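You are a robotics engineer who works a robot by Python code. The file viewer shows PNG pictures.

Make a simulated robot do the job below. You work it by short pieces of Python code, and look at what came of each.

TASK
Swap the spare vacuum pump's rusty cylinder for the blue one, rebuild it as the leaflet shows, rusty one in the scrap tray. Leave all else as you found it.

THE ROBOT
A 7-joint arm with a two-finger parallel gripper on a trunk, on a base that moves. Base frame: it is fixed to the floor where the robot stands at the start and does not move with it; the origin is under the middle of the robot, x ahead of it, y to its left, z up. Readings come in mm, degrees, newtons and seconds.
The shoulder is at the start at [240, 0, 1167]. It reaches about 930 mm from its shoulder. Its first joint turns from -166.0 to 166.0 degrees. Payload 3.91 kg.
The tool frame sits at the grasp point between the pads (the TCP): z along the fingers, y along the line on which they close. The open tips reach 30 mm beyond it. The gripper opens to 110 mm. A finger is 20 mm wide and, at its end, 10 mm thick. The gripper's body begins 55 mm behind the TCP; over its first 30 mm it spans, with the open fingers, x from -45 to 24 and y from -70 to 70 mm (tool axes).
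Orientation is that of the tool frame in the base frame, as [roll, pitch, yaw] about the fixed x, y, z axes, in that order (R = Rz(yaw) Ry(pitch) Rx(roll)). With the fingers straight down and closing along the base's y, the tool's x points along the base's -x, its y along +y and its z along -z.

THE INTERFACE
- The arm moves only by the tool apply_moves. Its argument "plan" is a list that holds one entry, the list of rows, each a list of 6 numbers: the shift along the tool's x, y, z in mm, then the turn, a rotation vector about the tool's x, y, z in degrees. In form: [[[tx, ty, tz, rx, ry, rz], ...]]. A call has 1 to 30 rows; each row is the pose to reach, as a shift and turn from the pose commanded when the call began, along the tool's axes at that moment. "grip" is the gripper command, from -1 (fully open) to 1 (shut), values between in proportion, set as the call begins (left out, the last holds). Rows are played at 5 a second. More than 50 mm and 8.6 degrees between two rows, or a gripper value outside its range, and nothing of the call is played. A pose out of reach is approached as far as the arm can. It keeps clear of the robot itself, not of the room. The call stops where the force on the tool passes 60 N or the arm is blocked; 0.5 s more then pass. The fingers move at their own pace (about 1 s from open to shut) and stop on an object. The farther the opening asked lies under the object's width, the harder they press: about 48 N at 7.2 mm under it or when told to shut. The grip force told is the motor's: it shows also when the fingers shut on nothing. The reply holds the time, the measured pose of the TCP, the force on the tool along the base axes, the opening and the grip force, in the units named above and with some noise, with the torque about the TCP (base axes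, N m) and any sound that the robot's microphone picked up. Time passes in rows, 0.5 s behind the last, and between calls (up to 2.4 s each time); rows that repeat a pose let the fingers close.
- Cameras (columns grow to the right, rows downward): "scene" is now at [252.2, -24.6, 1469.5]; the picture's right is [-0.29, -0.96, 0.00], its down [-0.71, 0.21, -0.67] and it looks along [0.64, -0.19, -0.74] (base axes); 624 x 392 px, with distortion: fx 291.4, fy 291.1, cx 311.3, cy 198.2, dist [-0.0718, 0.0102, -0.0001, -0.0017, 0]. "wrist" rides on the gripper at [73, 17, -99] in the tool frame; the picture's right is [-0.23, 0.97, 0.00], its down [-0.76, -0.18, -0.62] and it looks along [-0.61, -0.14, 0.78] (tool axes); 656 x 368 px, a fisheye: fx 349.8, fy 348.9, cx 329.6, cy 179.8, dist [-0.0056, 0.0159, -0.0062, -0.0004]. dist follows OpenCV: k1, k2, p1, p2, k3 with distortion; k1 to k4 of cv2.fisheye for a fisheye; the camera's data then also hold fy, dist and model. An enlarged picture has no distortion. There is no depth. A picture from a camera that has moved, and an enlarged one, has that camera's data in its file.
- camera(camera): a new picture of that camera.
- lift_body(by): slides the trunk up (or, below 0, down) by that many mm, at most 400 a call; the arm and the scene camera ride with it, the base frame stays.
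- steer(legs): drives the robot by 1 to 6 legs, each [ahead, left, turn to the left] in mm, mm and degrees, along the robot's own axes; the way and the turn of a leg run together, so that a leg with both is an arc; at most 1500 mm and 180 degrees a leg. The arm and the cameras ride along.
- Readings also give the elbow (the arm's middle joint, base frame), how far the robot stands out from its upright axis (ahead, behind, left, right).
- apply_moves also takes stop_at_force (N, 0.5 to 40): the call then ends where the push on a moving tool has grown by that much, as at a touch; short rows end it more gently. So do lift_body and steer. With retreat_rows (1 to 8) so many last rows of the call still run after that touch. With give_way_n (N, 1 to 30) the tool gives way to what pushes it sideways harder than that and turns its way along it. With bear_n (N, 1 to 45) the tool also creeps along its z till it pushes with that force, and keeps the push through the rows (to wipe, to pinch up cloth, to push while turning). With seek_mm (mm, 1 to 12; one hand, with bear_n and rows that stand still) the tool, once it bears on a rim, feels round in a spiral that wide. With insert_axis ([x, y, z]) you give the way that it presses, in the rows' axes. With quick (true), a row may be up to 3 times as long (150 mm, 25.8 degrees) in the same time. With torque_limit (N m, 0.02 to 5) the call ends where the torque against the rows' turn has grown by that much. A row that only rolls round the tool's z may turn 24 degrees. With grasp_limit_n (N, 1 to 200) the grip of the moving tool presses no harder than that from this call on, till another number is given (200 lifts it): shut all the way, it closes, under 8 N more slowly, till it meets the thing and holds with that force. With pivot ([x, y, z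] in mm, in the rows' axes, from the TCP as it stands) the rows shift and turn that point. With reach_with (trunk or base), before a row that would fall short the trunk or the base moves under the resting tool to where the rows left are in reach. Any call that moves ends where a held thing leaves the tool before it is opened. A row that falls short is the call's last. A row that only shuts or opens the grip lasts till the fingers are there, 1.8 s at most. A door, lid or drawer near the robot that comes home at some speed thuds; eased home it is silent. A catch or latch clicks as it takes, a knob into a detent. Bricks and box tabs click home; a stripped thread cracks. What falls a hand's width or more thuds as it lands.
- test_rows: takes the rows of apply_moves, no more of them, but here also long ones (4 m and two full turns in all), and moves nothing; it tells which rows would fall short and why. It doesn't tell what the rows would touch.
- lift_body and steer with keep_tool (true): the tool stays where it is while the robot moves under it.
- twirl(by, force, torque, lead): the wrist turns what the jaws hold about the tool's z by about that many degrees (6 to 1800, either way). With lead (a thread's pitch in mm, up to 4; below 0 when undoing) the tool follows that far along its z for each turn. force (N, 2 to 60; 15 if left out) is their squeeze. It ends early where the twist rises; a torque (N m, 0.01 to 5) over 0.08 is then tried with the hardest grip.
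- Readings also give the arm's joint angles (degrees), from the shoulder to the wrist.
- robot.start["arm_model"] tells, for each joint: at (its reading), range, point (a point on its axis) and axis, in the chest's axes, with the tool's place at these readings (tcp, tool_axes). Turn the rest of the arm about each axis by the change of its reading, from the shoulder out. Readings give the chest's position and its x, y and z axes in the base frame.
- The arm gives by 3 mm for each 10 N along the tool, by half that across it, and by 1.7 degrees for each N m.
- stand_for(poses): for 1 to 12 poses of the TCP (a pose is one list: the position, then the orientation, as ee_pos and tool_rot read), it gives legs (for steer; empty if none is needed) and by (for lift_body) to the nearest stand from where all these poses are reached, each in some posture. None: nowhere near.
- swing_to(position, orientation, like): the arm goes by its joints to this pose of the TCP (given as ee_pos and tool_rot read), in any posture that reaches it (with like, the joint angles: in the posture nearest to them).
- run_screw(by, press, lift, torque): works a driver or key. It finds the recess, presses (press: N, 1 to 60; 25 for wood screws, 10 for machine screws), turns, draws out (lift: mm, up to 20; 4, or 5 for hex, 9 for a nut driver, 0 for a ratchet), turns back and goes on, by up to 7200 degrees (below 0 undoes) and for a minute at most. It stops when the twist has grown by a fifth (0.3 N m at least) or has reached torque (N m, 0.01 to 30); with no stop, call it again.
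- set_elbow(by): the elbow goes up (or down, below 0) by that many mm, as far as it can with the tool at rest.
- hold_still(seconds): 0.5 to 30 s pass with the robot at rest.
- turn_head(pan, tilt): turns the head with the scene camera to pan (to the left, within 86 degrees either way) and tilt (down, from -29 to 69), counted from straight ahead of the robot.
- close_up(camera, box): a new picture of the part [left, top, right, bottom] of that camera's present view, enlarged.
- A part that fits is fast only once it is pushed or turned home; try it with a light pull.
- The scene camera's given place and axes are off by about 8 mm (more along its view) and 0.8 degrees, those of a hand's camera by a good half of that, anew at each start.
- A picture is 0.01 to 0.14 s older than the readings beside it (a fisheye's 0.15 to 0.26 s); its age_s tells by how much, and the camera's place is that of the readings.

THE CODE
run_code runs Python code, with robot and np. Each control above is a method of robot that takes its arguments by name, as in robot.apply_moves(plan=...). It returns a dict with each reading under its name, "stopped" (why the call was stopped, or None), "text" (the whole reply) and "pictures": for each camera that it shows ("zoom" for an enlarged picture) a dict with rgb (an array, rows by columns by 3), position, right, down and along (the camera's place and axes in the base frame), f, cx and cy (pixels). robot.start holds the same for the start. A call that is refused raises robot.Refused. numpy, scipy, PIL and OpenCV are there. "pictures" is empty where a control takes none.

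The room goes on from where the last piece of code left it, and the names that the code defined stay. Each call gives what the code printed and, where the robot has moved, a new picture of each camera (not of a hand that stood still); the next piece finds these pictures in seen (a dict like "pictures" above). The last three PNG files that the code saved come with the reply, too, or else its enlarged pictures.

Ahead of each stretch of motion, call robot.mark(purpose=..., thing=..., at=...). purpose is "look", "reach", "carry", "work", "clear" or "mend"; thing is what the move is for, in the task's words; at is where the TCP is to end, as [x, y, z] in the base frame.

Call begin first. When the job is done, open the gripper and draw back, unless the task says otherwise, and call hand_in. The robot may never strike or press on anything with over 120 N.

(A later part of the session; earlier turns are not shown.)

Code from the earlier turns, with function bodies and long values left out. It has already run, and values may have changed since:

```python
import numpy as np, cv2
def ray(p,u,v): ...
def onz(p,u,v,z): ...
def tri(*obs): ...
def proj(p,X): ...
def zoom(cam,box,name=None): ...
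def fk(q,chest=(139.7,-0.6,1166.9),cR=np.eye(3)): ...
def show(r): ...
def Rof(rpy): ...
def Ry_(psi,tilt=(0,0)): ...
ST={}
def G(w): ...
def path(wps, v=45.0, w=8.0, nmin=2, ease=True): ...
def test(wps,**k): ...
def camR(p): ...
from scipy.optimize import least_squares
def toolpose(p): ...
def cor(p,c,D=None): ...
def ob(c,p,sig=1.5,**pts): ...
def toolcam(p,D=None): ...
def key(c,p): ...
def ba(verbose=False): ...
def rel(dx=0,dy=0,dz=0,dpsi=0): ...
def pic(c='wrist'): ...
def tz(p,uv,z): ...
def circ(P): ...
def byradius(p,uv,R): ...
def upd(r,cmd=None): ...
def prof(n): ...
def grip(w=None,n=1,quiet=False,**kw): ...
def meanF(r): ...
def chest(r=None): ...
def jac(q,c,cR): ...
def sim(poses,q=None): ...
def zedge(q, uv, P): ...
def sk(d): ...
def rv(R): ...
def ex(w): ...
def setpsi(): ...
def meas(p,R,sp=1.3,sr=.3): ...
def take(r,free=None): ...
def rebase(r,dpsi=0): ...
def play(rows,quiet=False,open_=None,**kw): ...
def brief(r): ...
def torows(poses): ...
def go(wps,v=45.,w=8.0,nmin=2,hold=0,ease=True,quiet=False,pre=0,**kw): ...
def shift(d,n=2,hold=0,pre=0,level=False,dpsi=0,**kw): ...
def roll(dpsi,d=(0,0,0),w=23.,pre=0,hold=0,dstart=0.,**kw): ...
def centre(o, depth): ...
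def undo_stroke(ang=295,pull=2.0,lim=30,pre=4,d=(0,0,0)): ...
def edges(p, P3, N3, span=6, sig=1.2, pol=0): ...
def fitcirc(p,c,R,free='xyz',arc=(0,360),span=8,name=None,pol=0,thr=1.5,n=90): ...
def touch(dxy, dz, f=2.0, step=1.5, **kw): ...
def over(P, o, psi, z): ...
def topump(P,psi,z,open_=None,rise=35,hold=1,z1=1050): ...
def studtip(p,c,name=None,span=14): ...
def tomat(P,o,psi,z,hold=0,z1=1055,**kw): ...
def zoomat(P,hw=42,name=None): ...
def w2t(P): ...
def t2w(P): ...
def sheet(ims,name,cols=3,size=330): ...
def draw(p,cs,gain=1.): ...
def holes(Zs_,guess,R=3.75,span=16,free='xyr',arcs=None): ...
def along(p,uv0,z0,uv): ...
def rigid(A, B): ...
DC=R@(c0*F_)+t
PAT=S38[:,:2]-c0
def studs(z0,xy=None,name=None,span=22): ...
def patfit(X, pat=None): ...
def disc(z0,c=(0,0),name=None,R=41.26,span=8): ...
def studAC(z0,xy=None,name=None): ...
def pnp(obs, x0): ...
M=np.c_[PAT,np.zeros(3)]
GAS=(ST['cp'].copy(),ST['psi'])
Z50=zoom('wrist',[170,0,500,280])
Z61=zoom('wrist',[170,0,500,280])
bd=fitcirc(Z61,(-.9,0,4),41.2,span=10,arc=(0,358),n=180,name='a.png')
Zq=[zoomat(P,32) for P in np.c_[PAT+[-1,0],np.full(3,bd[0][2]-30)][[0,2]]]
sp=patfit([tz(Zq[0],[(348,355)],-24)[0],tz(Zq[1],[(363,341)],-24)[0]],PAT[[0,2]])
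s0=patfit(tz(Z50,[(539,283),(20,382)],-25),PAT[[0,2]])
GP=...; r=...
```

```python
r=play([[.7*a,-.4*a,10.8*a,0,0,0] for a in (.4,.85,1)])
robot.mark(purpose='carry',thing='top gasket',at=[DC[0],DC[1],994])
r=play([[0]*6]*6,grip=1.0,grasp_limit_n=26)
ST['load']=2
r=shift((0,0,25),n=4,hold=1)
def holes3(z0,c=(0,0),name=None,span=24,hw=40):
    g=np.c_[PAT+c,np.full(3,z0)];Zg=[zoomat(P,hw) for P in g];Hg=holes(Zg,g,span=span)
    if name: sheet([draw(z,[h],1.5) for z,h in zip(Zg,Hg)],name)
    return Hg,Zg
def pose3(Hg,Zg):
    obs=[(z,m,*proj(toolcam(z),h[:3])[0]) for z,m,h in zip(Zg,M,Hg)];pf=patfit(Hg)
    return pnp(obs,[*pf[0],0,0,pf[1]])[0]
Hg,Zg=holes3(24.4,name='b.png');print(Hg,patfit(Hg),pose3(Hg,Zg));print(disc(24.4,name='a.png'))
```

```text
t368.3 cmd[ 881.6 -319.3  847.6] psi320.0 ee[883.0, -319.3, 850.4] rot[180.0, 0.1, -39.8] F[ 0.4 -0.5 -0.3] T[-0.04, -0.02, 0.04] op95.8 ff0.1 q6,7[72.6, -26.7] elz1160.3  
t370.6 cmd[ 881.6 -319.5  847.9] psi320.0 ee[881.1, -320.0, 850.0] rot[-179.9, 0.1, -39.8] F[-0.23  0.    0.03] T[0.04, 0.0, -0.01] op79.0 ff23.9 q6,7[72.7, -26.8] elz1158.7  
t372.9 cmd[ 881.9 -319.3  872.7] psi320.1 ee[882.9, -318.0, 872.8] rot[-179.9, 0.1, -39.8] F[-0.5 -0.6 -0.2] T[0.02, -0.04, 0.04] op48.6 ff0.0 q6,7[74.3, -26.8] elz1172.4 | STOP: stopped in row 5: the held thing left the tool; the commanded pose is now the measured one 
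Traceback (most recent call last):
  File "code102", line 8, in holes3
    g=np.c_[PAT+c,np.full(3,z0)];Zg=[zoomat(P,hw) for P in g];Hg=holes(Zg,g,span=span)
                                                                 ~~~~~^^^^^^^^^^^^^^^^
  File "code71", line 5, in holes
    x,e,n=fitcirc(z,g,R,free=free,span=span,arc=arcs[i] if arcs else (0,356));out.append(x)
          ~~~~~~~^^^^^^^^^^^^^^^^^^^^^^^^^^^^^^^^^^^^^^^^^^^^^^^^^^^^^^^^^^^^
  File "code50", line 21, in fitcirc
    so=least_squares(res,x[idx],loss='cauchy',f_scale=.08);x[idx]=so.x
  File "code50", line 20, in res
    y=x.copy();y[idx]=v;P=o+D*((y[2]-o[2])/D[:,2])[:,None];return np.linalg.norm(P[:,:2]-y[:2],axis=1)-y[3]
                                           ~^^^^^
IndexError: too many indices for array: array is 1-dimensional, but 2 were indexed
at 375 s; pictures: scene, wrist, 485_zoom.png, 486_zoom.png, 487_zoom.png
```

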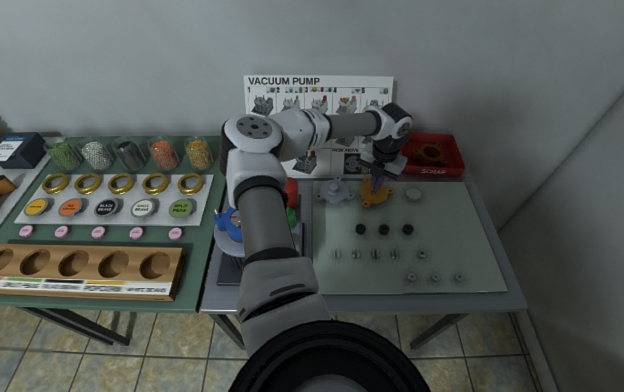

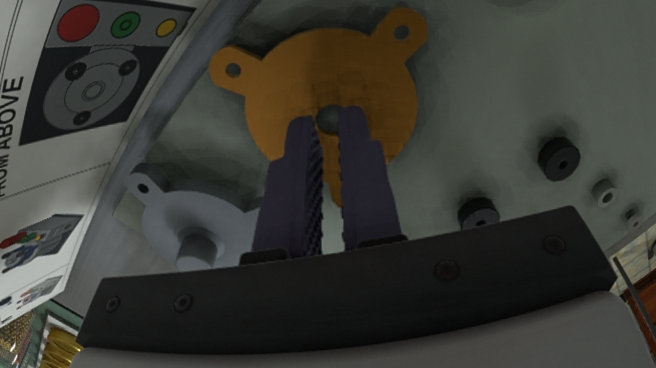

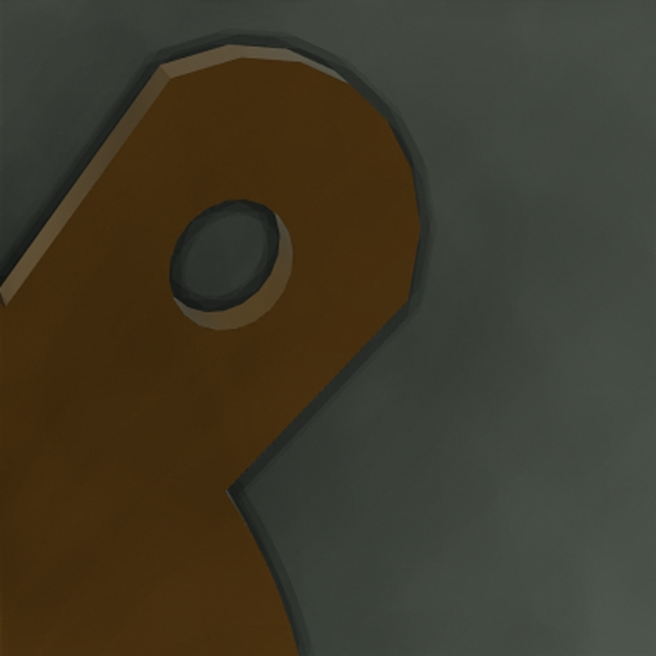

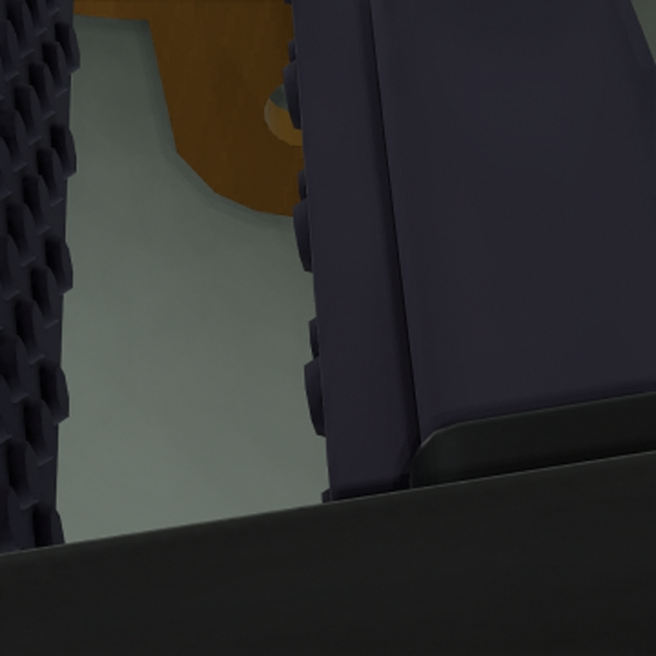

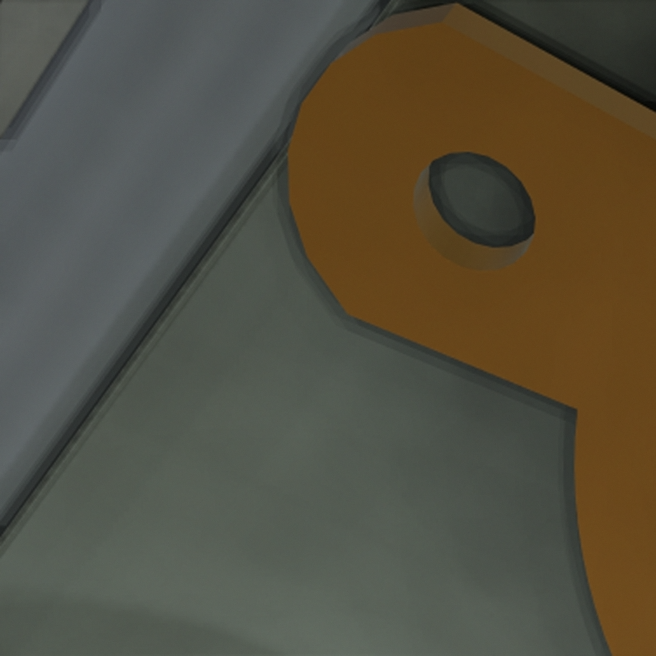

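```python
ST['load']=0;print(r['text'])
g=np.c_[PAT+[0,0],np.full(3,49.)][[0,2]];Zg=[zoomat(P,40) for P in g];Hg=holes(Zg,g,span=30);sheet([draw(z,[h],1.5) for z,h in zip(Zg,Hg)],'b.png',cols=2)
pf=patfit(Hg,PAT[[0,2]]);tp,tR=toolpose(pic());print(Hg,pf,t2w(pf[0]),tp+tR@pf[0],GP)
Z63=zoom('scene',[335,165,415,220],'a.png');print(disc(49,name='c.png'))
```

```text
time: 372.9
ee_pos: [882.9, -318.0, 872.8]
tool_rot: [-179.9, 0.1, -39.8]
wrist_force: [-0.5, -0.6, -0.2]
wrist_torque: [0.02, -0.04, 0.04]
opening: 48.6
finger_force: 0.0
joint angles: [-26.9, 92.2, 106.1, 82.9, 85.7, 74.3, -26.8]
elbow: [714.7, -13.5, 1172.4]
joints allow a turn about the tool's z of: [190.0, -160.0]
trunk travel left (down, up): [-685.0, -3.0]
robot x, y, heading: [122.0, -28.5, -11.7]
stands out: [886.0, 340.0, 340.0, 340.0]
chest position: [258.5, -55.7, 1169.3]
chest axes: [[0.9792, -0.2031, 0.0], [0.2031, 0.9792, 0.0], [0.0, 0.0, 1.0]]
head pan, tilt: [4.1, 52.0]
stopped in row 5: the held thing left the tool; the commanded pose is now the measured one
[[ 31.22  38.43  49.     3.16]
 [ 31.82 -36.82  49.     2.9 ]] (array([-1.6 ,  0.25, 50.78]), np.float64(0.17067944397393972), np.float64(7.0489463155354315e-09)) [ 880.51 -318.51  821.95] [ 881.29 -317.91  821.86] [ 880.33 -319.22  823.61]
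(array([-1.85,  0.28, 49.25, 41.26]), 0.042, 108)
at 375 s; pictures: b.png, a.png, c.png
```

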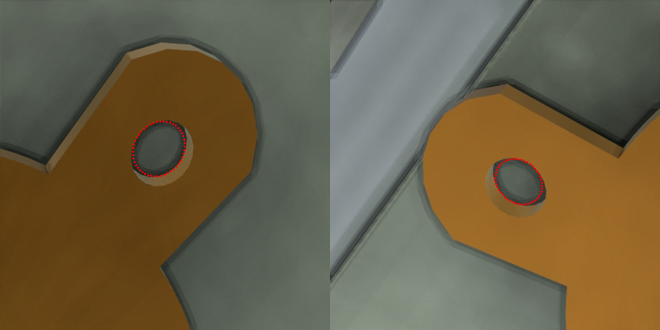

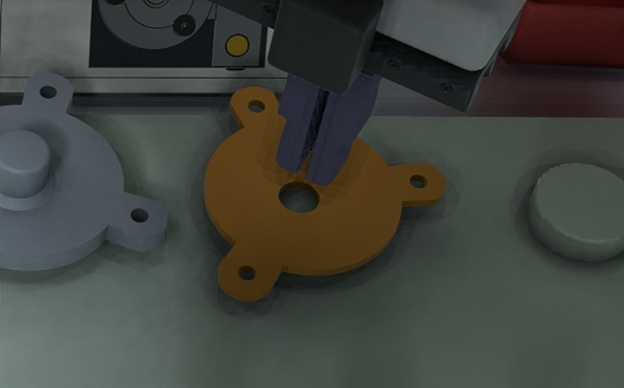

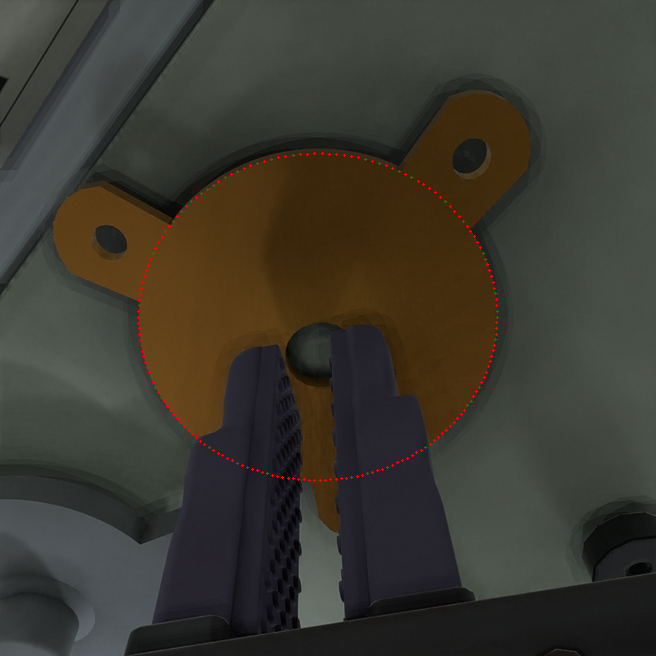

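```python
robot.mark(purpose='mend',thing='top gasket',at=[880.5,-318.6,851])
r=play([[0]*6]*3+[[-1.4*a,.2*a,21.8*a,0,0,0] for a in (.1,.3,.6,.88,1,1,1)],open_=92)
gd=disc(27.4,c=(-.4,0),name='a.png');print(gd)
```

```text
t377.8 cmd[ 880.7 -318.4  852.4] psi320.1 ee[880.6, -317.1, 855.4] rot[-179.9, 0.2, -39.8] F[-0.39 -0.07  0.08] T[0.02, 0.0, -0.01] op92.2 ff0.1 q6,7[72.9, -26.9] elz1164.6  
(array([-0.34,  0.41, 30.23, 41.26]), 0.052, 137)
at 378 s; pictures: scene, wrist, a.png
```

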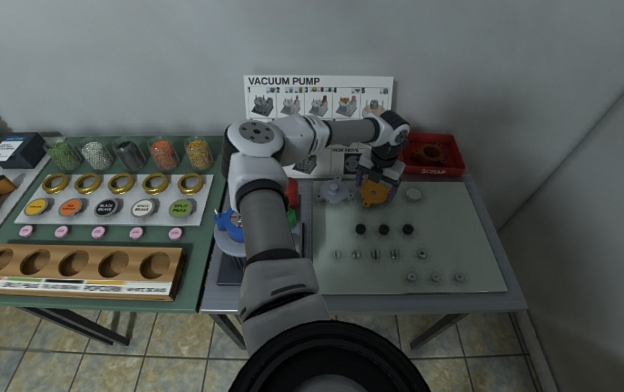

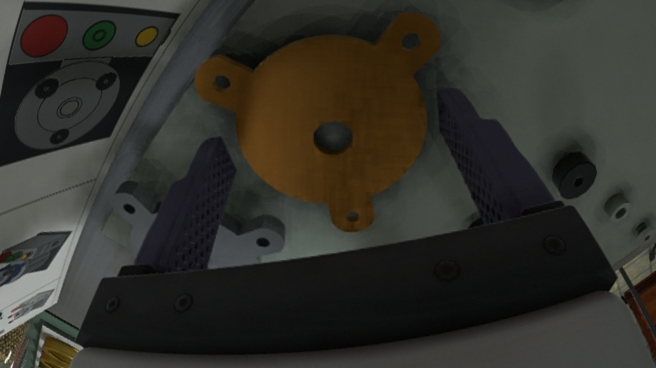

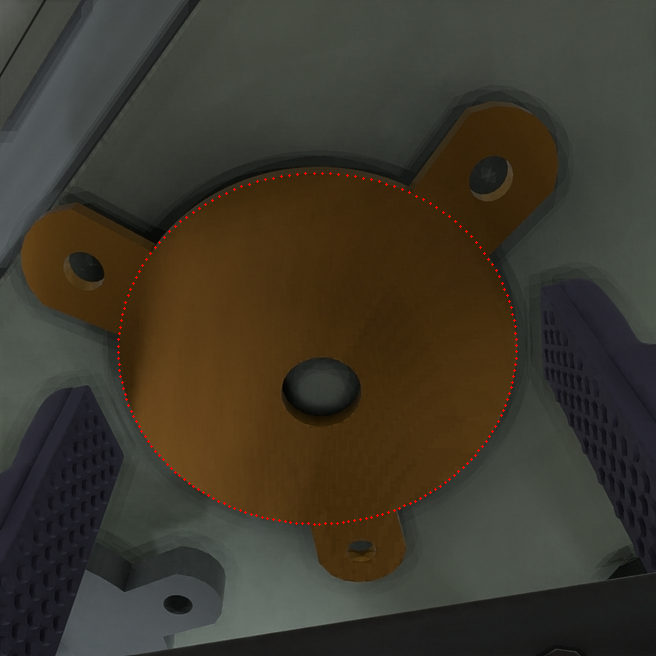

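```python
ST['P'][:3,:3]+=np.eye(3)*1.0
r=play([[-.2,.2,2.9,0,0,0]]*3)
gd=disc(27.4,c=(-.2,0.2),name='a.png');print(gd,toolpose(pic())[0])
```

```text
t378.5 cmd[ 881.3 -318.1  851. ] psi320.1 ee[881.3, -318.0, 852.9] rot[-179.9, 0.1, -39.8] F[-0.33 -0.19 -0.04] T[-0.02, 0.01, -0.02] op92.2 ff0.1 q6,7[72.8, -26.8] elz1164.7  
(array([-0.23,  0.49, 27.71, 41.26]), 0.046, 135) [ 882.71 -317.83  850.96]
at 379 s; pictures: scene, wrist, a.png
```

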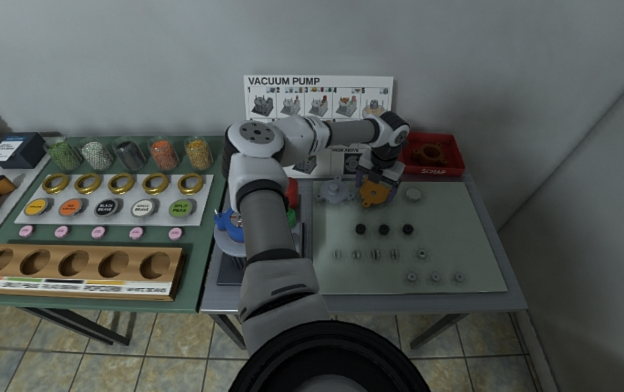

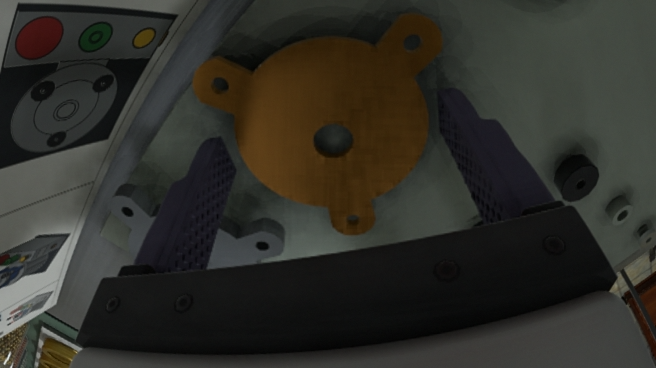

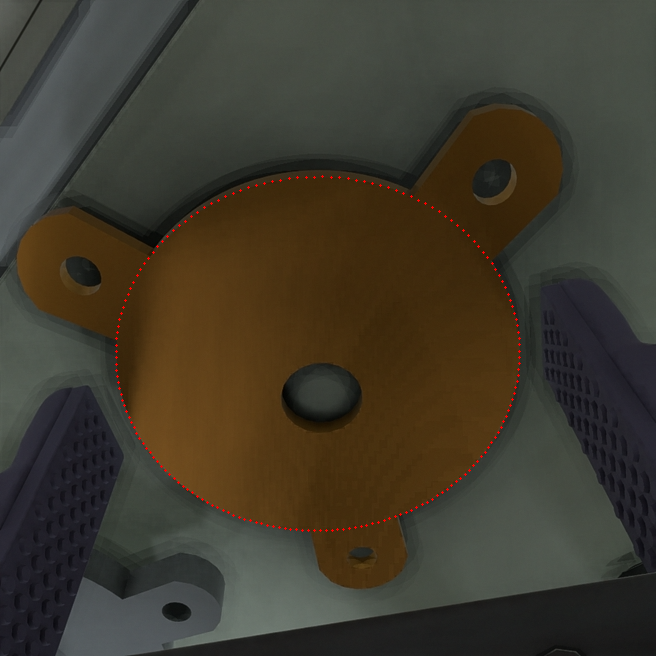

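```python
r=play([[0,.2,.6,0,0,0]]*7,grip=1.0,grasp_limit_n=12)
gd=disc(27.2,c=(-.2,0),name='b.png');print(gd)
if 26<gd[0][2]<28.1:
    ST['load']=2
    r=shift((0,0,8),n=4,stop_at_force=8,hold=2)
    gd=disc(27.2,c=(-.2,0),name='a.png');print(gd)
```

```text
t381.3 cmd[ 881.4 -318.3  850.3] psi320.1 ee[881.9, -318.0, 850.7] rot[-179.9, 0.2, -39.8] F[-0.19 -0.35  0.03] T[0.01, 0.0, 0.01] op78.7 ff7.6 q6,7[72.7, -26.9] elz1161.6  
(array([-0.46, -0.19, 26.5 , 41.26]), 0.059, 128)
t382.7 cmd[ 881.4 -318.3  858.3] psi320.1 ee[880.7, -318.5, 858.9] rot[-179.9, 0.1, -39.8] F[ 0.03  0.05 -1.93] T[0.03, -0.01, -0.01] op78.7 ff7.8 q6,7[73.2, -26.9] elz1165.1  
(array([-0.48, -0.19, 26.53, 41.26]), 0.059, 128)
at 383 s; pictures: scene, wrist, b.png, a.png
```

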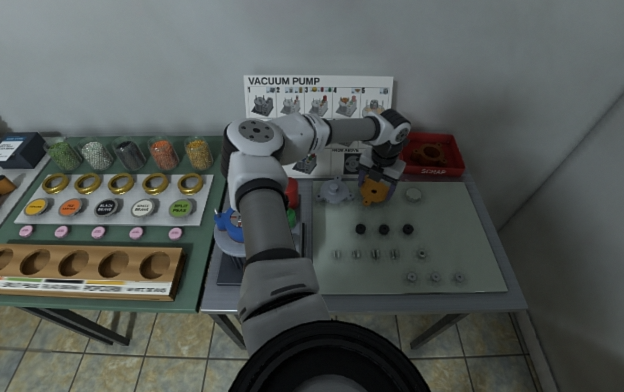

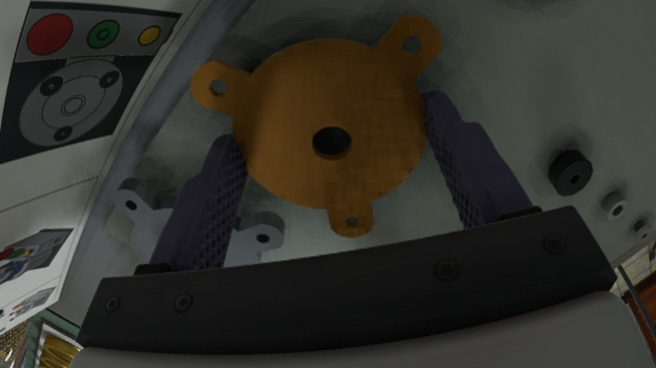

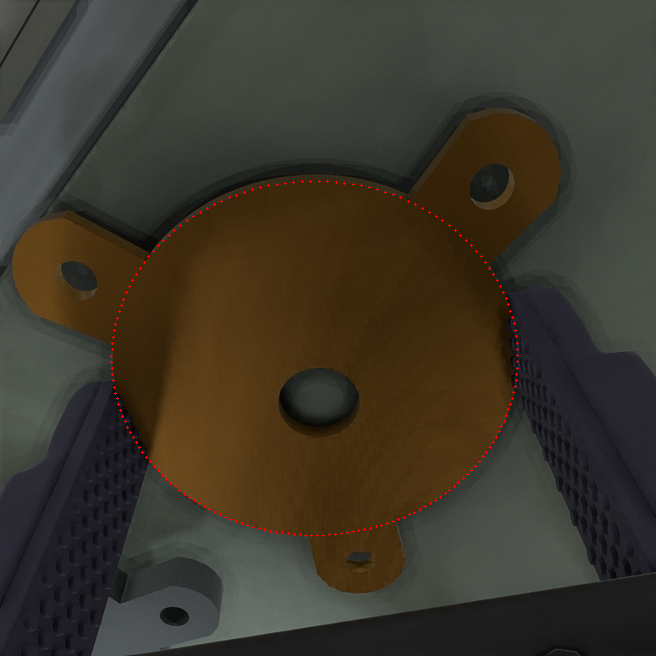

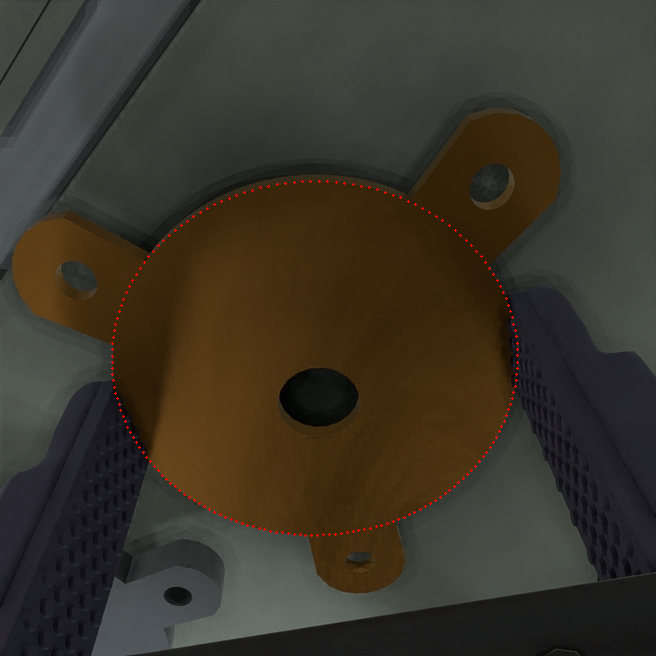

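```python
robot.mark(purpose='carry',thing='top gasket',at=[DC[0],DC[1],996])
r=shift((0,0,6),n=4,pre=2,hold=2,grip=1.0,grasp_limit_n=17)
gd=disc(26.6,c=(-.4,-.2),name='a.png');print(gd)
Hg,Zg=holes3(gd[0][2],c=gd[0][:2],name='b.png',span=8);print(Hg,patfit(Hg),pose3(Hg,Zg))
```

```text
t384.4 cmd[ 881.5 -318.3  864.2] psi320.1 ee[882.0, -318.7, 864.5] rot[-179.9, 0.1, -39.8] F[ 0.24 -0.15 -1.78] T[0.02, -0.02, 0.02] op78.6 ff13.9 q6,7[73.6, -26.9] elz1171.3  
(array([-0.48, -0.2 , 26.54, 41.26]), 0.059, 132)
[[ 31.93  38.35  26.54   3.79]
 [-52.56  -0.51  26.54   3.81]
 [ 32.44 -37.99  26.54   3.79]] (array([-0.32, -0.1 , 26.26]), np.float64(0.08344103160206097), np.float64(0.012859134014888696)) [-0.31 -0.11 26.23 -0.1   0.03  0.06]
at 384 s; pictures: scene, wrist, a.png, b.png
```

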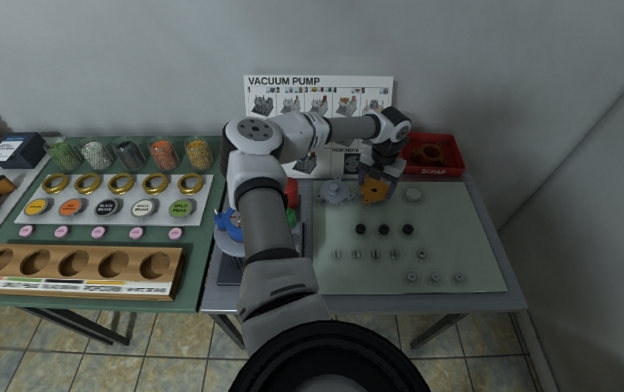

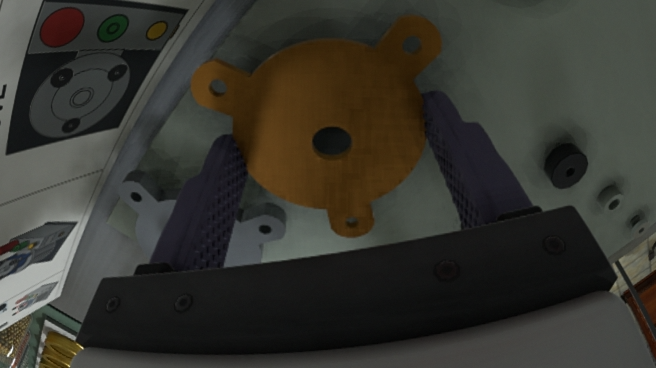

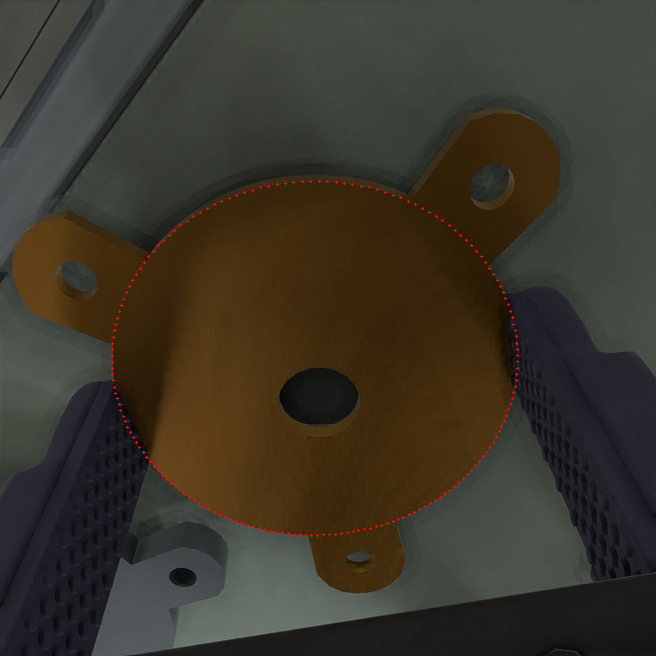

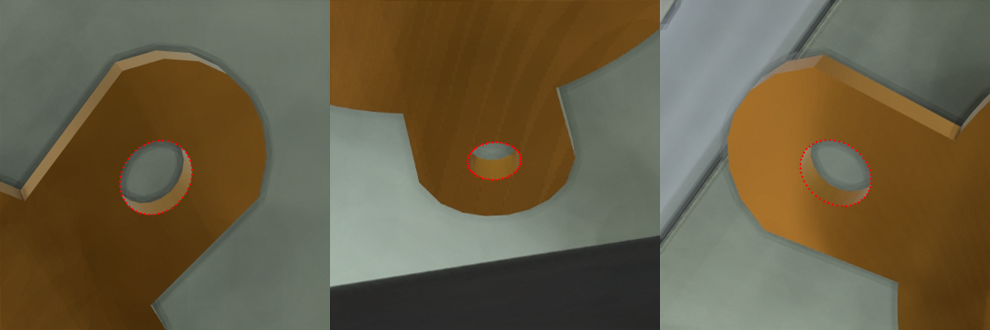

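```python
GK=patfit(Hg);DC=np.array([736.6,35.3])
T=over(DC,GK[0],263.5+GK[1],1028.5)
r=go([rel(0,0,35),(862,-280,1000,308),(790,-125,1066,280),(T[0]+4,T[1]-22,1064,265),(T[0],T[1],1045,T[3]),T],v=30,w=6,hold=2)
g=np.c_[PAT+GK[0][:2],np.full(3,GK[0][2])];Zq=[zoomat(P,28) for P in g];sheet([z['rgb'] for z in Zq],'b.png',cols=3,size=520)
print(disc(26.6,c=(-.4,-.2),name='a.png'));Z64s=zoom('scene',[205,185,285,245],'c.png');print(toolpose(Zq[0])[0])
```

```text
t388.9 cmd[ 736.3   34.9 1028.6] psi263.6 ee[736.4, 35.1, 1029.7] rot[-179.9, 0.0, -96.0] F[-0.16 -0.12 -2.37] T[0.0, -0.03, 0.01] op78.6 ff14.2 q6,7[90.0, 50.8] elz1226.4  
(array([-0.48, -0.14, 26.5 , 41.26]), 0.043, 128)
[ 735.87   34.46 1028.26]
at 389 s; pictures: scene, wrist, b.png, a.png, c.png
```

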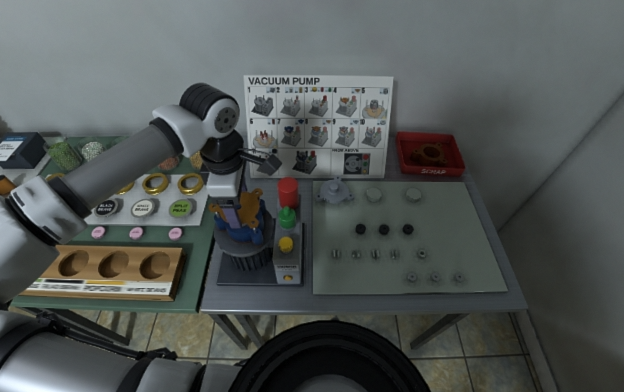

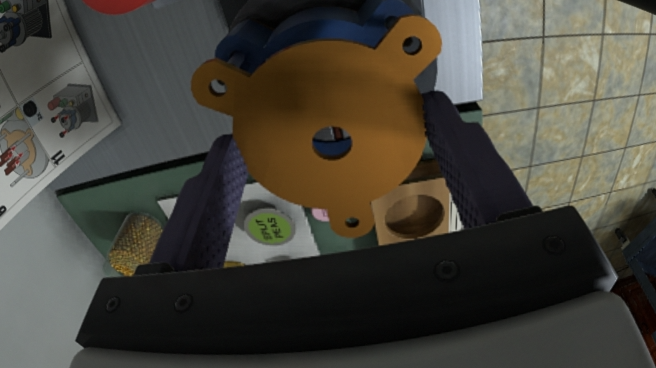

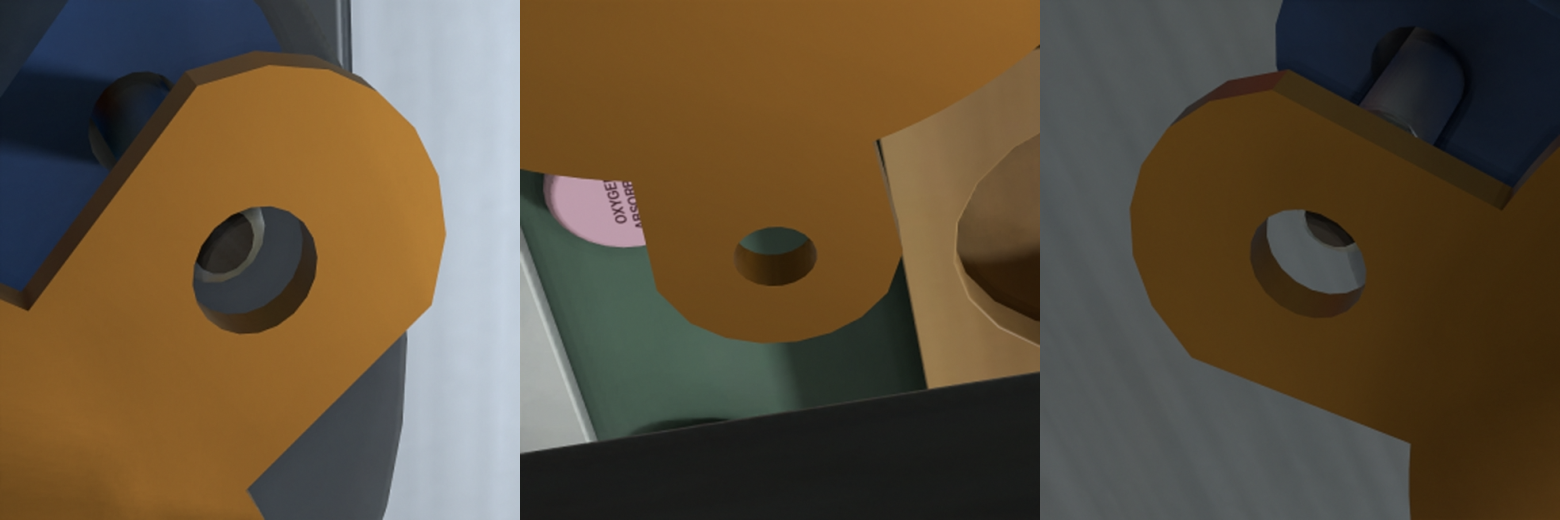

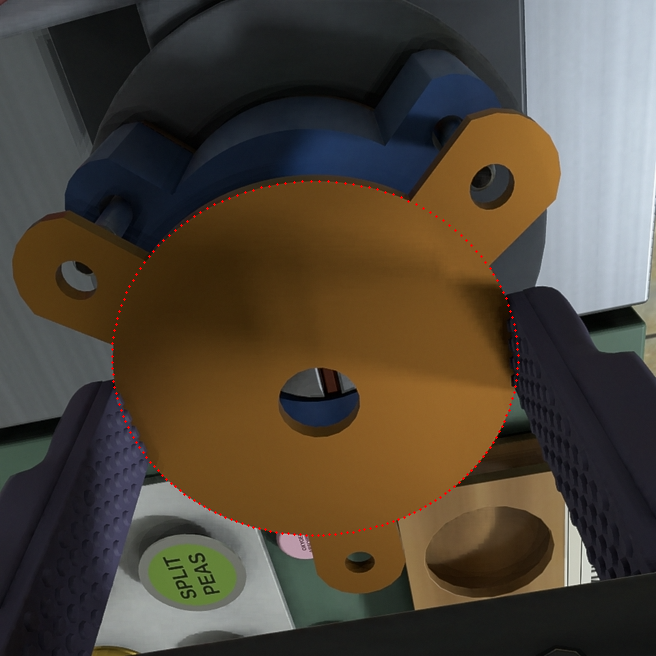

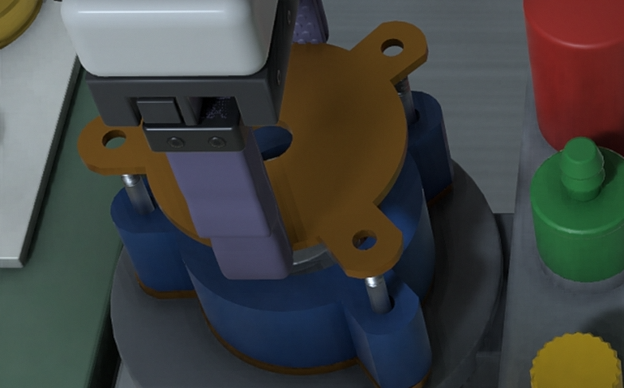

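```python
z0=34.5
a0=tz(Zq[0],[(280,297)],z0)[0];c0_=tz(Zq[2],[(382,265)],z0)[0]
xa=fitcirc(Zq[0],a0,2.0,free='xy',arc=(90,220),span=8,thr=.5);xc=fitcirc(Zq[2],c0_,2.0,free='xy',arc=(160,265),span=8,thr=.5);print(a0,c0_,xa,xc)
sheet([draw(Zq[0],[xa[0]],1.5),draw(Zq[2],[xc[0]],2)],'a.png',cols=2,size=656)
sp=patfit([xa[0],xc[0]],PAT[[0,2]]);print('studs',sp,'gasket',GK)
```

```text
[31.94 37.86 34.5 ] [ 32.91 -37.39  34.5 ] (array([31.56, 37.85, 34.5 ,  2.  ]), 0.013, 90) (array([ 32.23, -36.89,  34.5 ,   2.  ]), 0.07, 61)
studs (array([-1.51, -0.23, 37.01]), np.float64(0.22741985309398977), np.float64(5.7045355106311035e-09)) gasket (array([-0.32, -0.1 , 26.26]), np.float64(0.08344103160206097), np.float64(0.012859134014888696))
at 389 s; pictures: a.png
```

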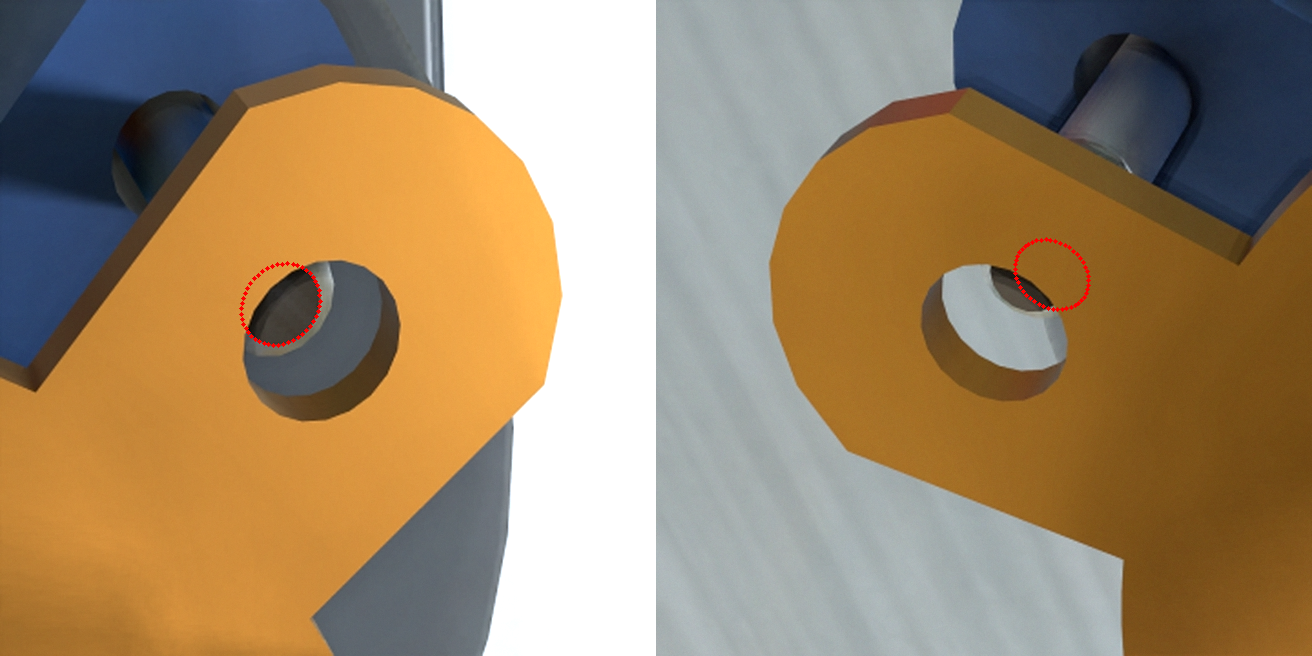

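```python
def fitpts(p,uv,z,R,c0):
    P=tz(p,uv,z);s=least_squares(lambda c:np.linalg.norm(P[:,:2]-c,axis=1)-R,c0[:2]);return np.r_[s.x,z,R]
xc=fitpts(Zq[2],[(337,268),(340,280),(350,294),(372,306),(394,310)],z0,2.0,c0_)
xc=fitcirc(Zq[2],xc[:3],2.0,free='xy',arc=(180,260),span=3,thr=.5)[0];print(xc)
sheet([draw(Zq[0],[xa[0]],1.5),draw(Zq[2],[xc],2)],'a.png',cols=2,size=656)
sp=patfit([xa[0],xc],PAT[[0,2]]);print('studs',sp,'gasket',GK)
```

```text
[ 32.44 -38.32  34.5    2.  ]
studs (array([-0.6 , -0.72, 34.49]), np.float64(0.3750084448864512), np.float64(2.7753799258789513e-11)) gasket (array([-0.32, -0.1 , 26.26]), np.float64(0.08344103160206097), np.float64(0.012859134014888696))
at 389 s; pictures: a.png
```

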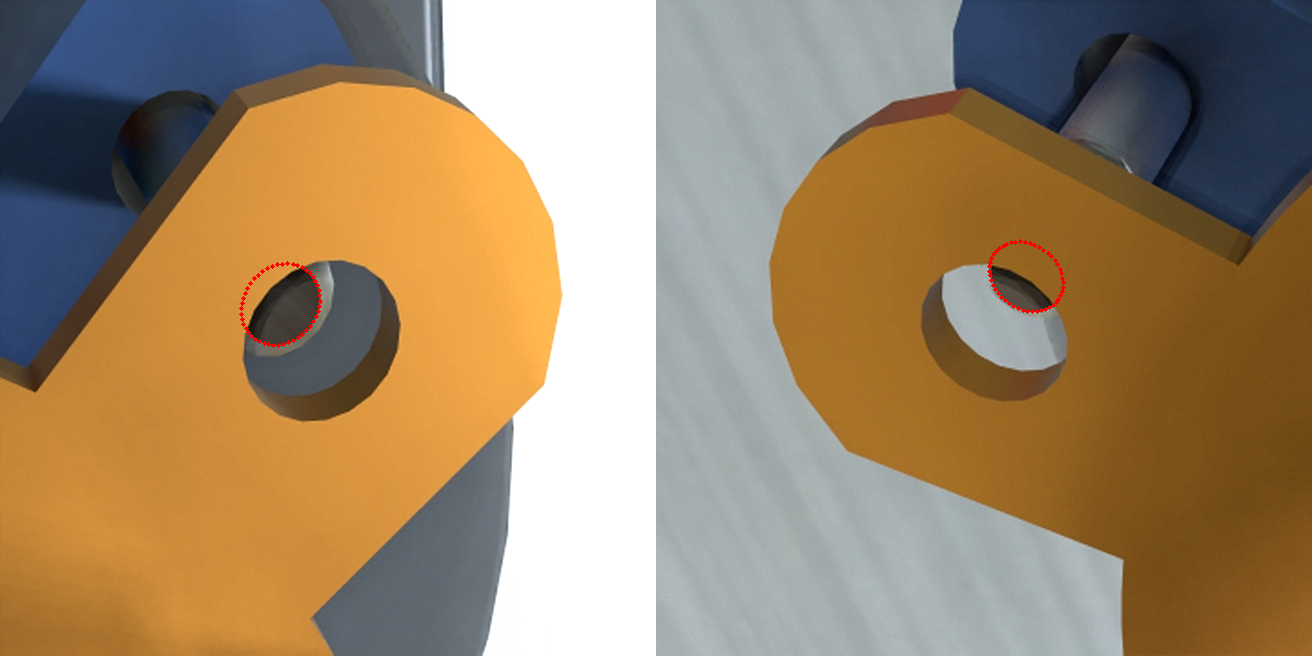

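```python
r=play([[-.2,-.45,z,0,0,.25] for z in (1.5,3,4.5,6,8,10,12,12,12)],stop_at_force=5)
print(disc(26.6,c=(-.4,-.2),name='a.png'))
g=np.c_[PAT+GK[0][:2],np.full(3,GK[0][2])];Zq=[zoomat(P,28) for P in g];sheet([z['rgb'] for z in Zq],'b.png',cols=3,size=420)
```

```text
t390.9 cmd[ 736.8   35.  1016.9] psi263.3 ee[736.6, 34.9, 1018.7] rot[-180.0, 0.0, -96.7] F[ 0.03 -0.05 -2.48] T[0.04, -0.02, 0.03] op78.6 ff14.0 q6,7[89.2, 51.2] elz1219.2  
(array([-0.48, -0.16, 26.48, 41.26]), 0.054, 128)
at 391 s; pictures: scene, wrist, a.png, b.png
```

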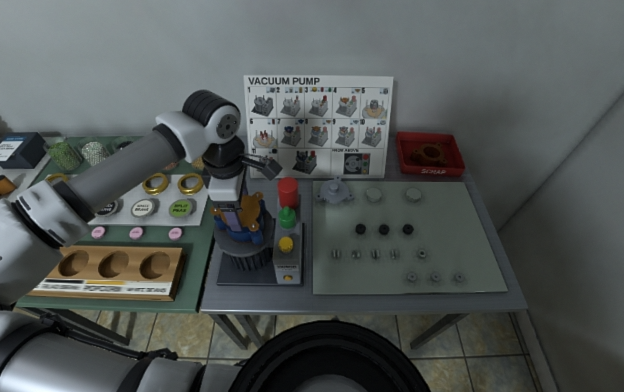

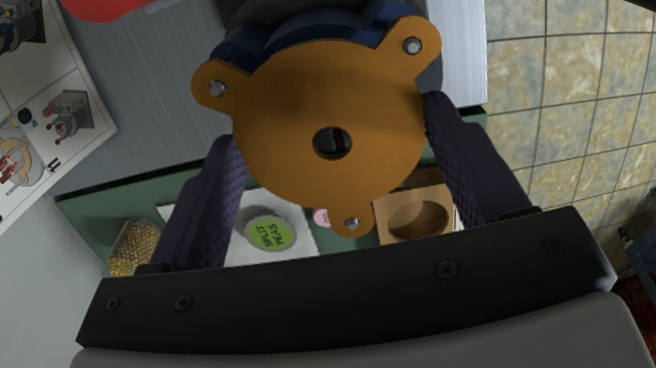

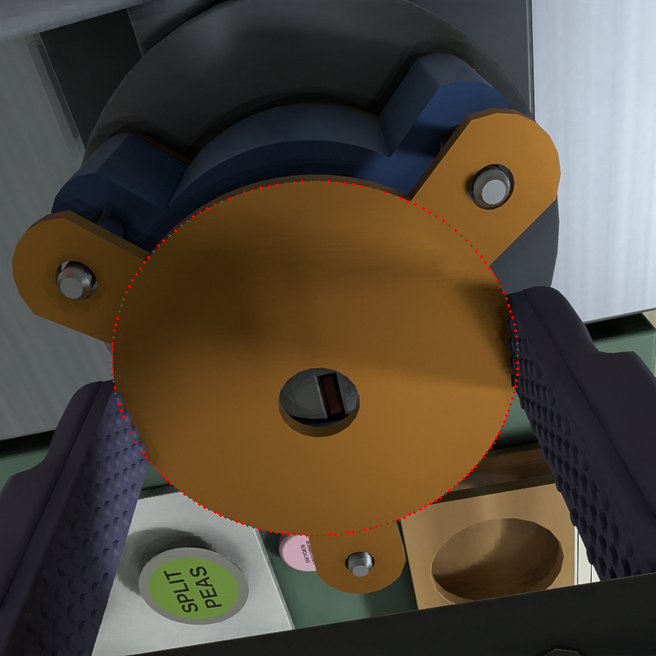

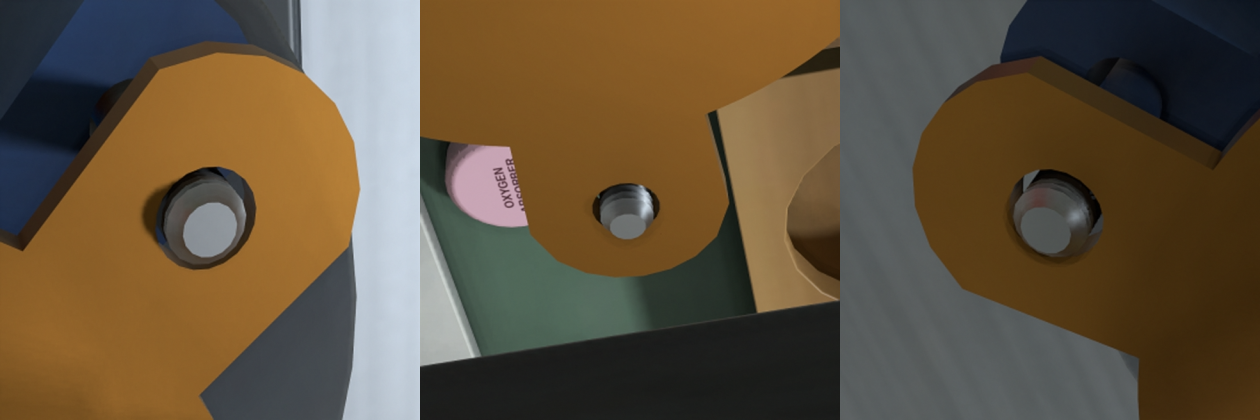

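```python
print(studAC(23.7,xy=PAT+[-.5,-.2]))
r=play([[0,0,z,0,0,0] for z in (3,7,11,15,18,20.5,22.5,24,25.5,27,28.5)],stop_at_force=6)
gd=disc(26.6,c=(-.4,-.2),name='a.png');sp=studAC(-.5,xy=PAT+[-.5,-.2],name='b.png');print(gd,sp,gd[0][2]-sp[0][2])
Z65s=zoom('scene',[205,190,285,250],'c.png')
```

```text
(array([-0.37, -0.24, 23.4 ]), np.float64(-0.09993773937458757), np.float64(2.5521700308672735e-09))
t393.5 cmd[736.7  34.9 996. ] psi263.4 ee[736.2, 33.7, 995.8] rot[-180.0, 0.0, -96.7] F[ 0.4  0.  -1.5] T[-0.02, 0.0, 0.01] op78.6 ff13.1 q6,7[87.6, 50.8] elz1209.8 | STOP: stopped in row 10: the force on the tool changed by as much as was asked; the commanded po 
(array([-0.5 , -0.16, 26.51, 41.26]), 0.049, 131) (array([-0.34,  0.03,  1.19]), np.float64(-0.12064943941304432), np.float64(7.105427357601002e-15)) 25.31589071768623
at 393 s; pictures: scene, wrist, a.png, b.png, c.png
```

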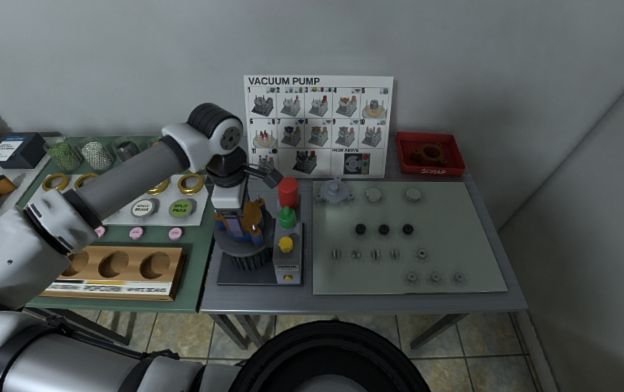

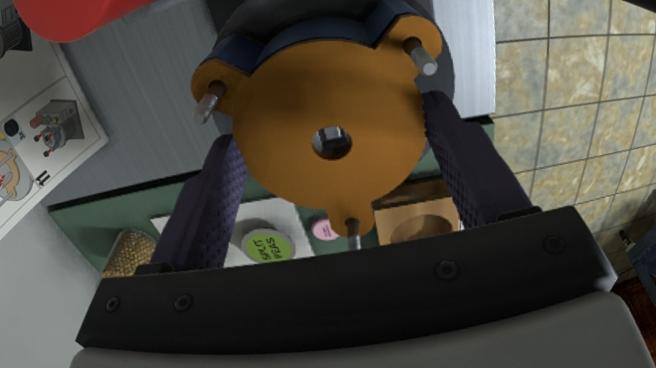

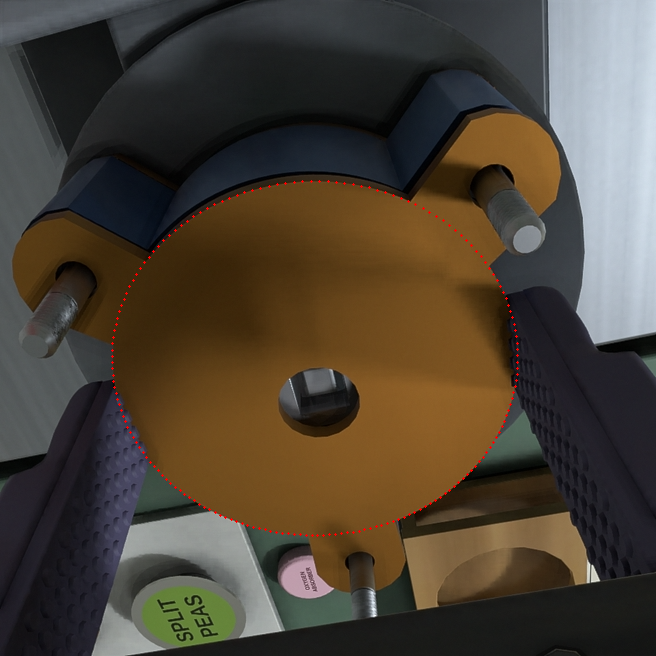

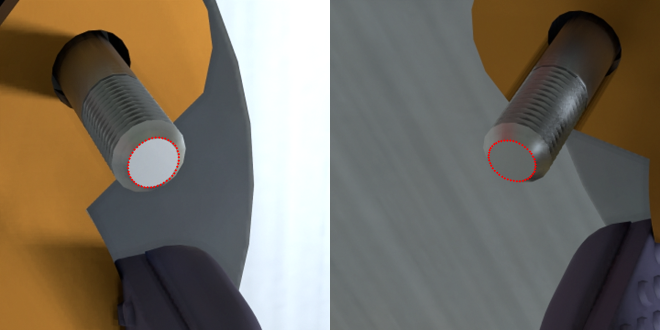

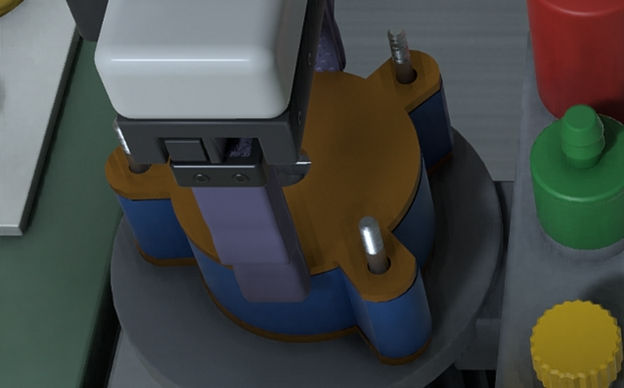

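```python
robot.mark(purpose='clear',thing='top gasket',at=[736.7,35,1045])
ST['load']=0
r=play([[0,0,1.4,0,0,0]]*4,open_=92)
gd=disc(26.8,c=(-.4,-.2),name='a.png');sp=studAC(0,xy=PAT+[-.4,0]);print(gd,sp,gd[0][2]-sp[0][2],'DC',t2w(sp[0]))
Z66s=zoom('scene',[205,190,285,250],'c.png')
if gd[0][2]-sp[0][2]>26.3:
    robot.mark(purpose='reach',thing='cover',at=[895.3,-199.5,866])
    r=go([rel(0,0,30),rel(0,-5,55),(800,-115,1058,272),(880,-195,985,285)],ease=False,quiet=True) if False else go([rel(0,0,30),rel(0,-5,56),(800,-115,1060,272),(880,-195,985,285),(895.3,-199.5,915,290),(895.3,-199.5,905,290)])
    r=go([(895.3,-199.5,866.5,290)],open_=38,pre=2,hold=2,v=20)
    Hg,Zg=holes3(36.3,c=(3,0),name='b.png',span=24);print(Hg,patfit(Hg),pose3(Hg,Zg))
```

```text
t394.3 cmd[736.4  35.  995.5] psi263.4 ee[735.2, 35.7, 997.1] rot[-180.0, 0.0, -96.7] F[-0.38  0.32  0.1 ] T[0.01, -0.02, 0.0] op91.8 ff0.0 q6,7[87.6, 51.0] elz1211.8  
(array([-0.26, -0.89, 28.43, 41.26]), 0.063, 144) (array([ 0.62, -0.94,  1.31]), np.float64(-0.03321527744192614), np.float64(2.1316282072803006e-14)) 27.110886288147075 DC [737.28  34.31 994.2 ]
t397.1 cmd[ 895.1 -199.7  904.9] psi290.0 ee[892.9, -201.5, 904.8] rot[-179.8, 0.2, -70.1] F[-0.5  0.1  0.4] T[0.0, 0.0, 0.01] op91.8 ff0.0 q6,7[77.8, 10.9] elz1184.5  
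t402.7 cmd[ 895.3 -199.6  866.6] psi290.0 ee[894.7, -200.1, 867.7] rot[-179.8, 0.2, -70.1] F[ 0.51  0.1  -0.38] T[-0.01, 0.02, -0.03] op37.9 ff0.1 q6,7[75.0, 11.2] elz1164.3  
[[ 35.07  36.84  36.3    3.78]
 [-49.47  -1.97  36.3    3.79]
 [ 35.5  -39.65  36.3    3.79]] (array([ 2.82, -1.62, 35.9 ]), np.float64(0.007521861348396899), np.float64(0.05655763723543572)) [ 2.86 -1.61 35.77 -0.13  0.15 -0.01]
at 403 s; pictures: scene, wrist, a.png, c.png, b.png
```

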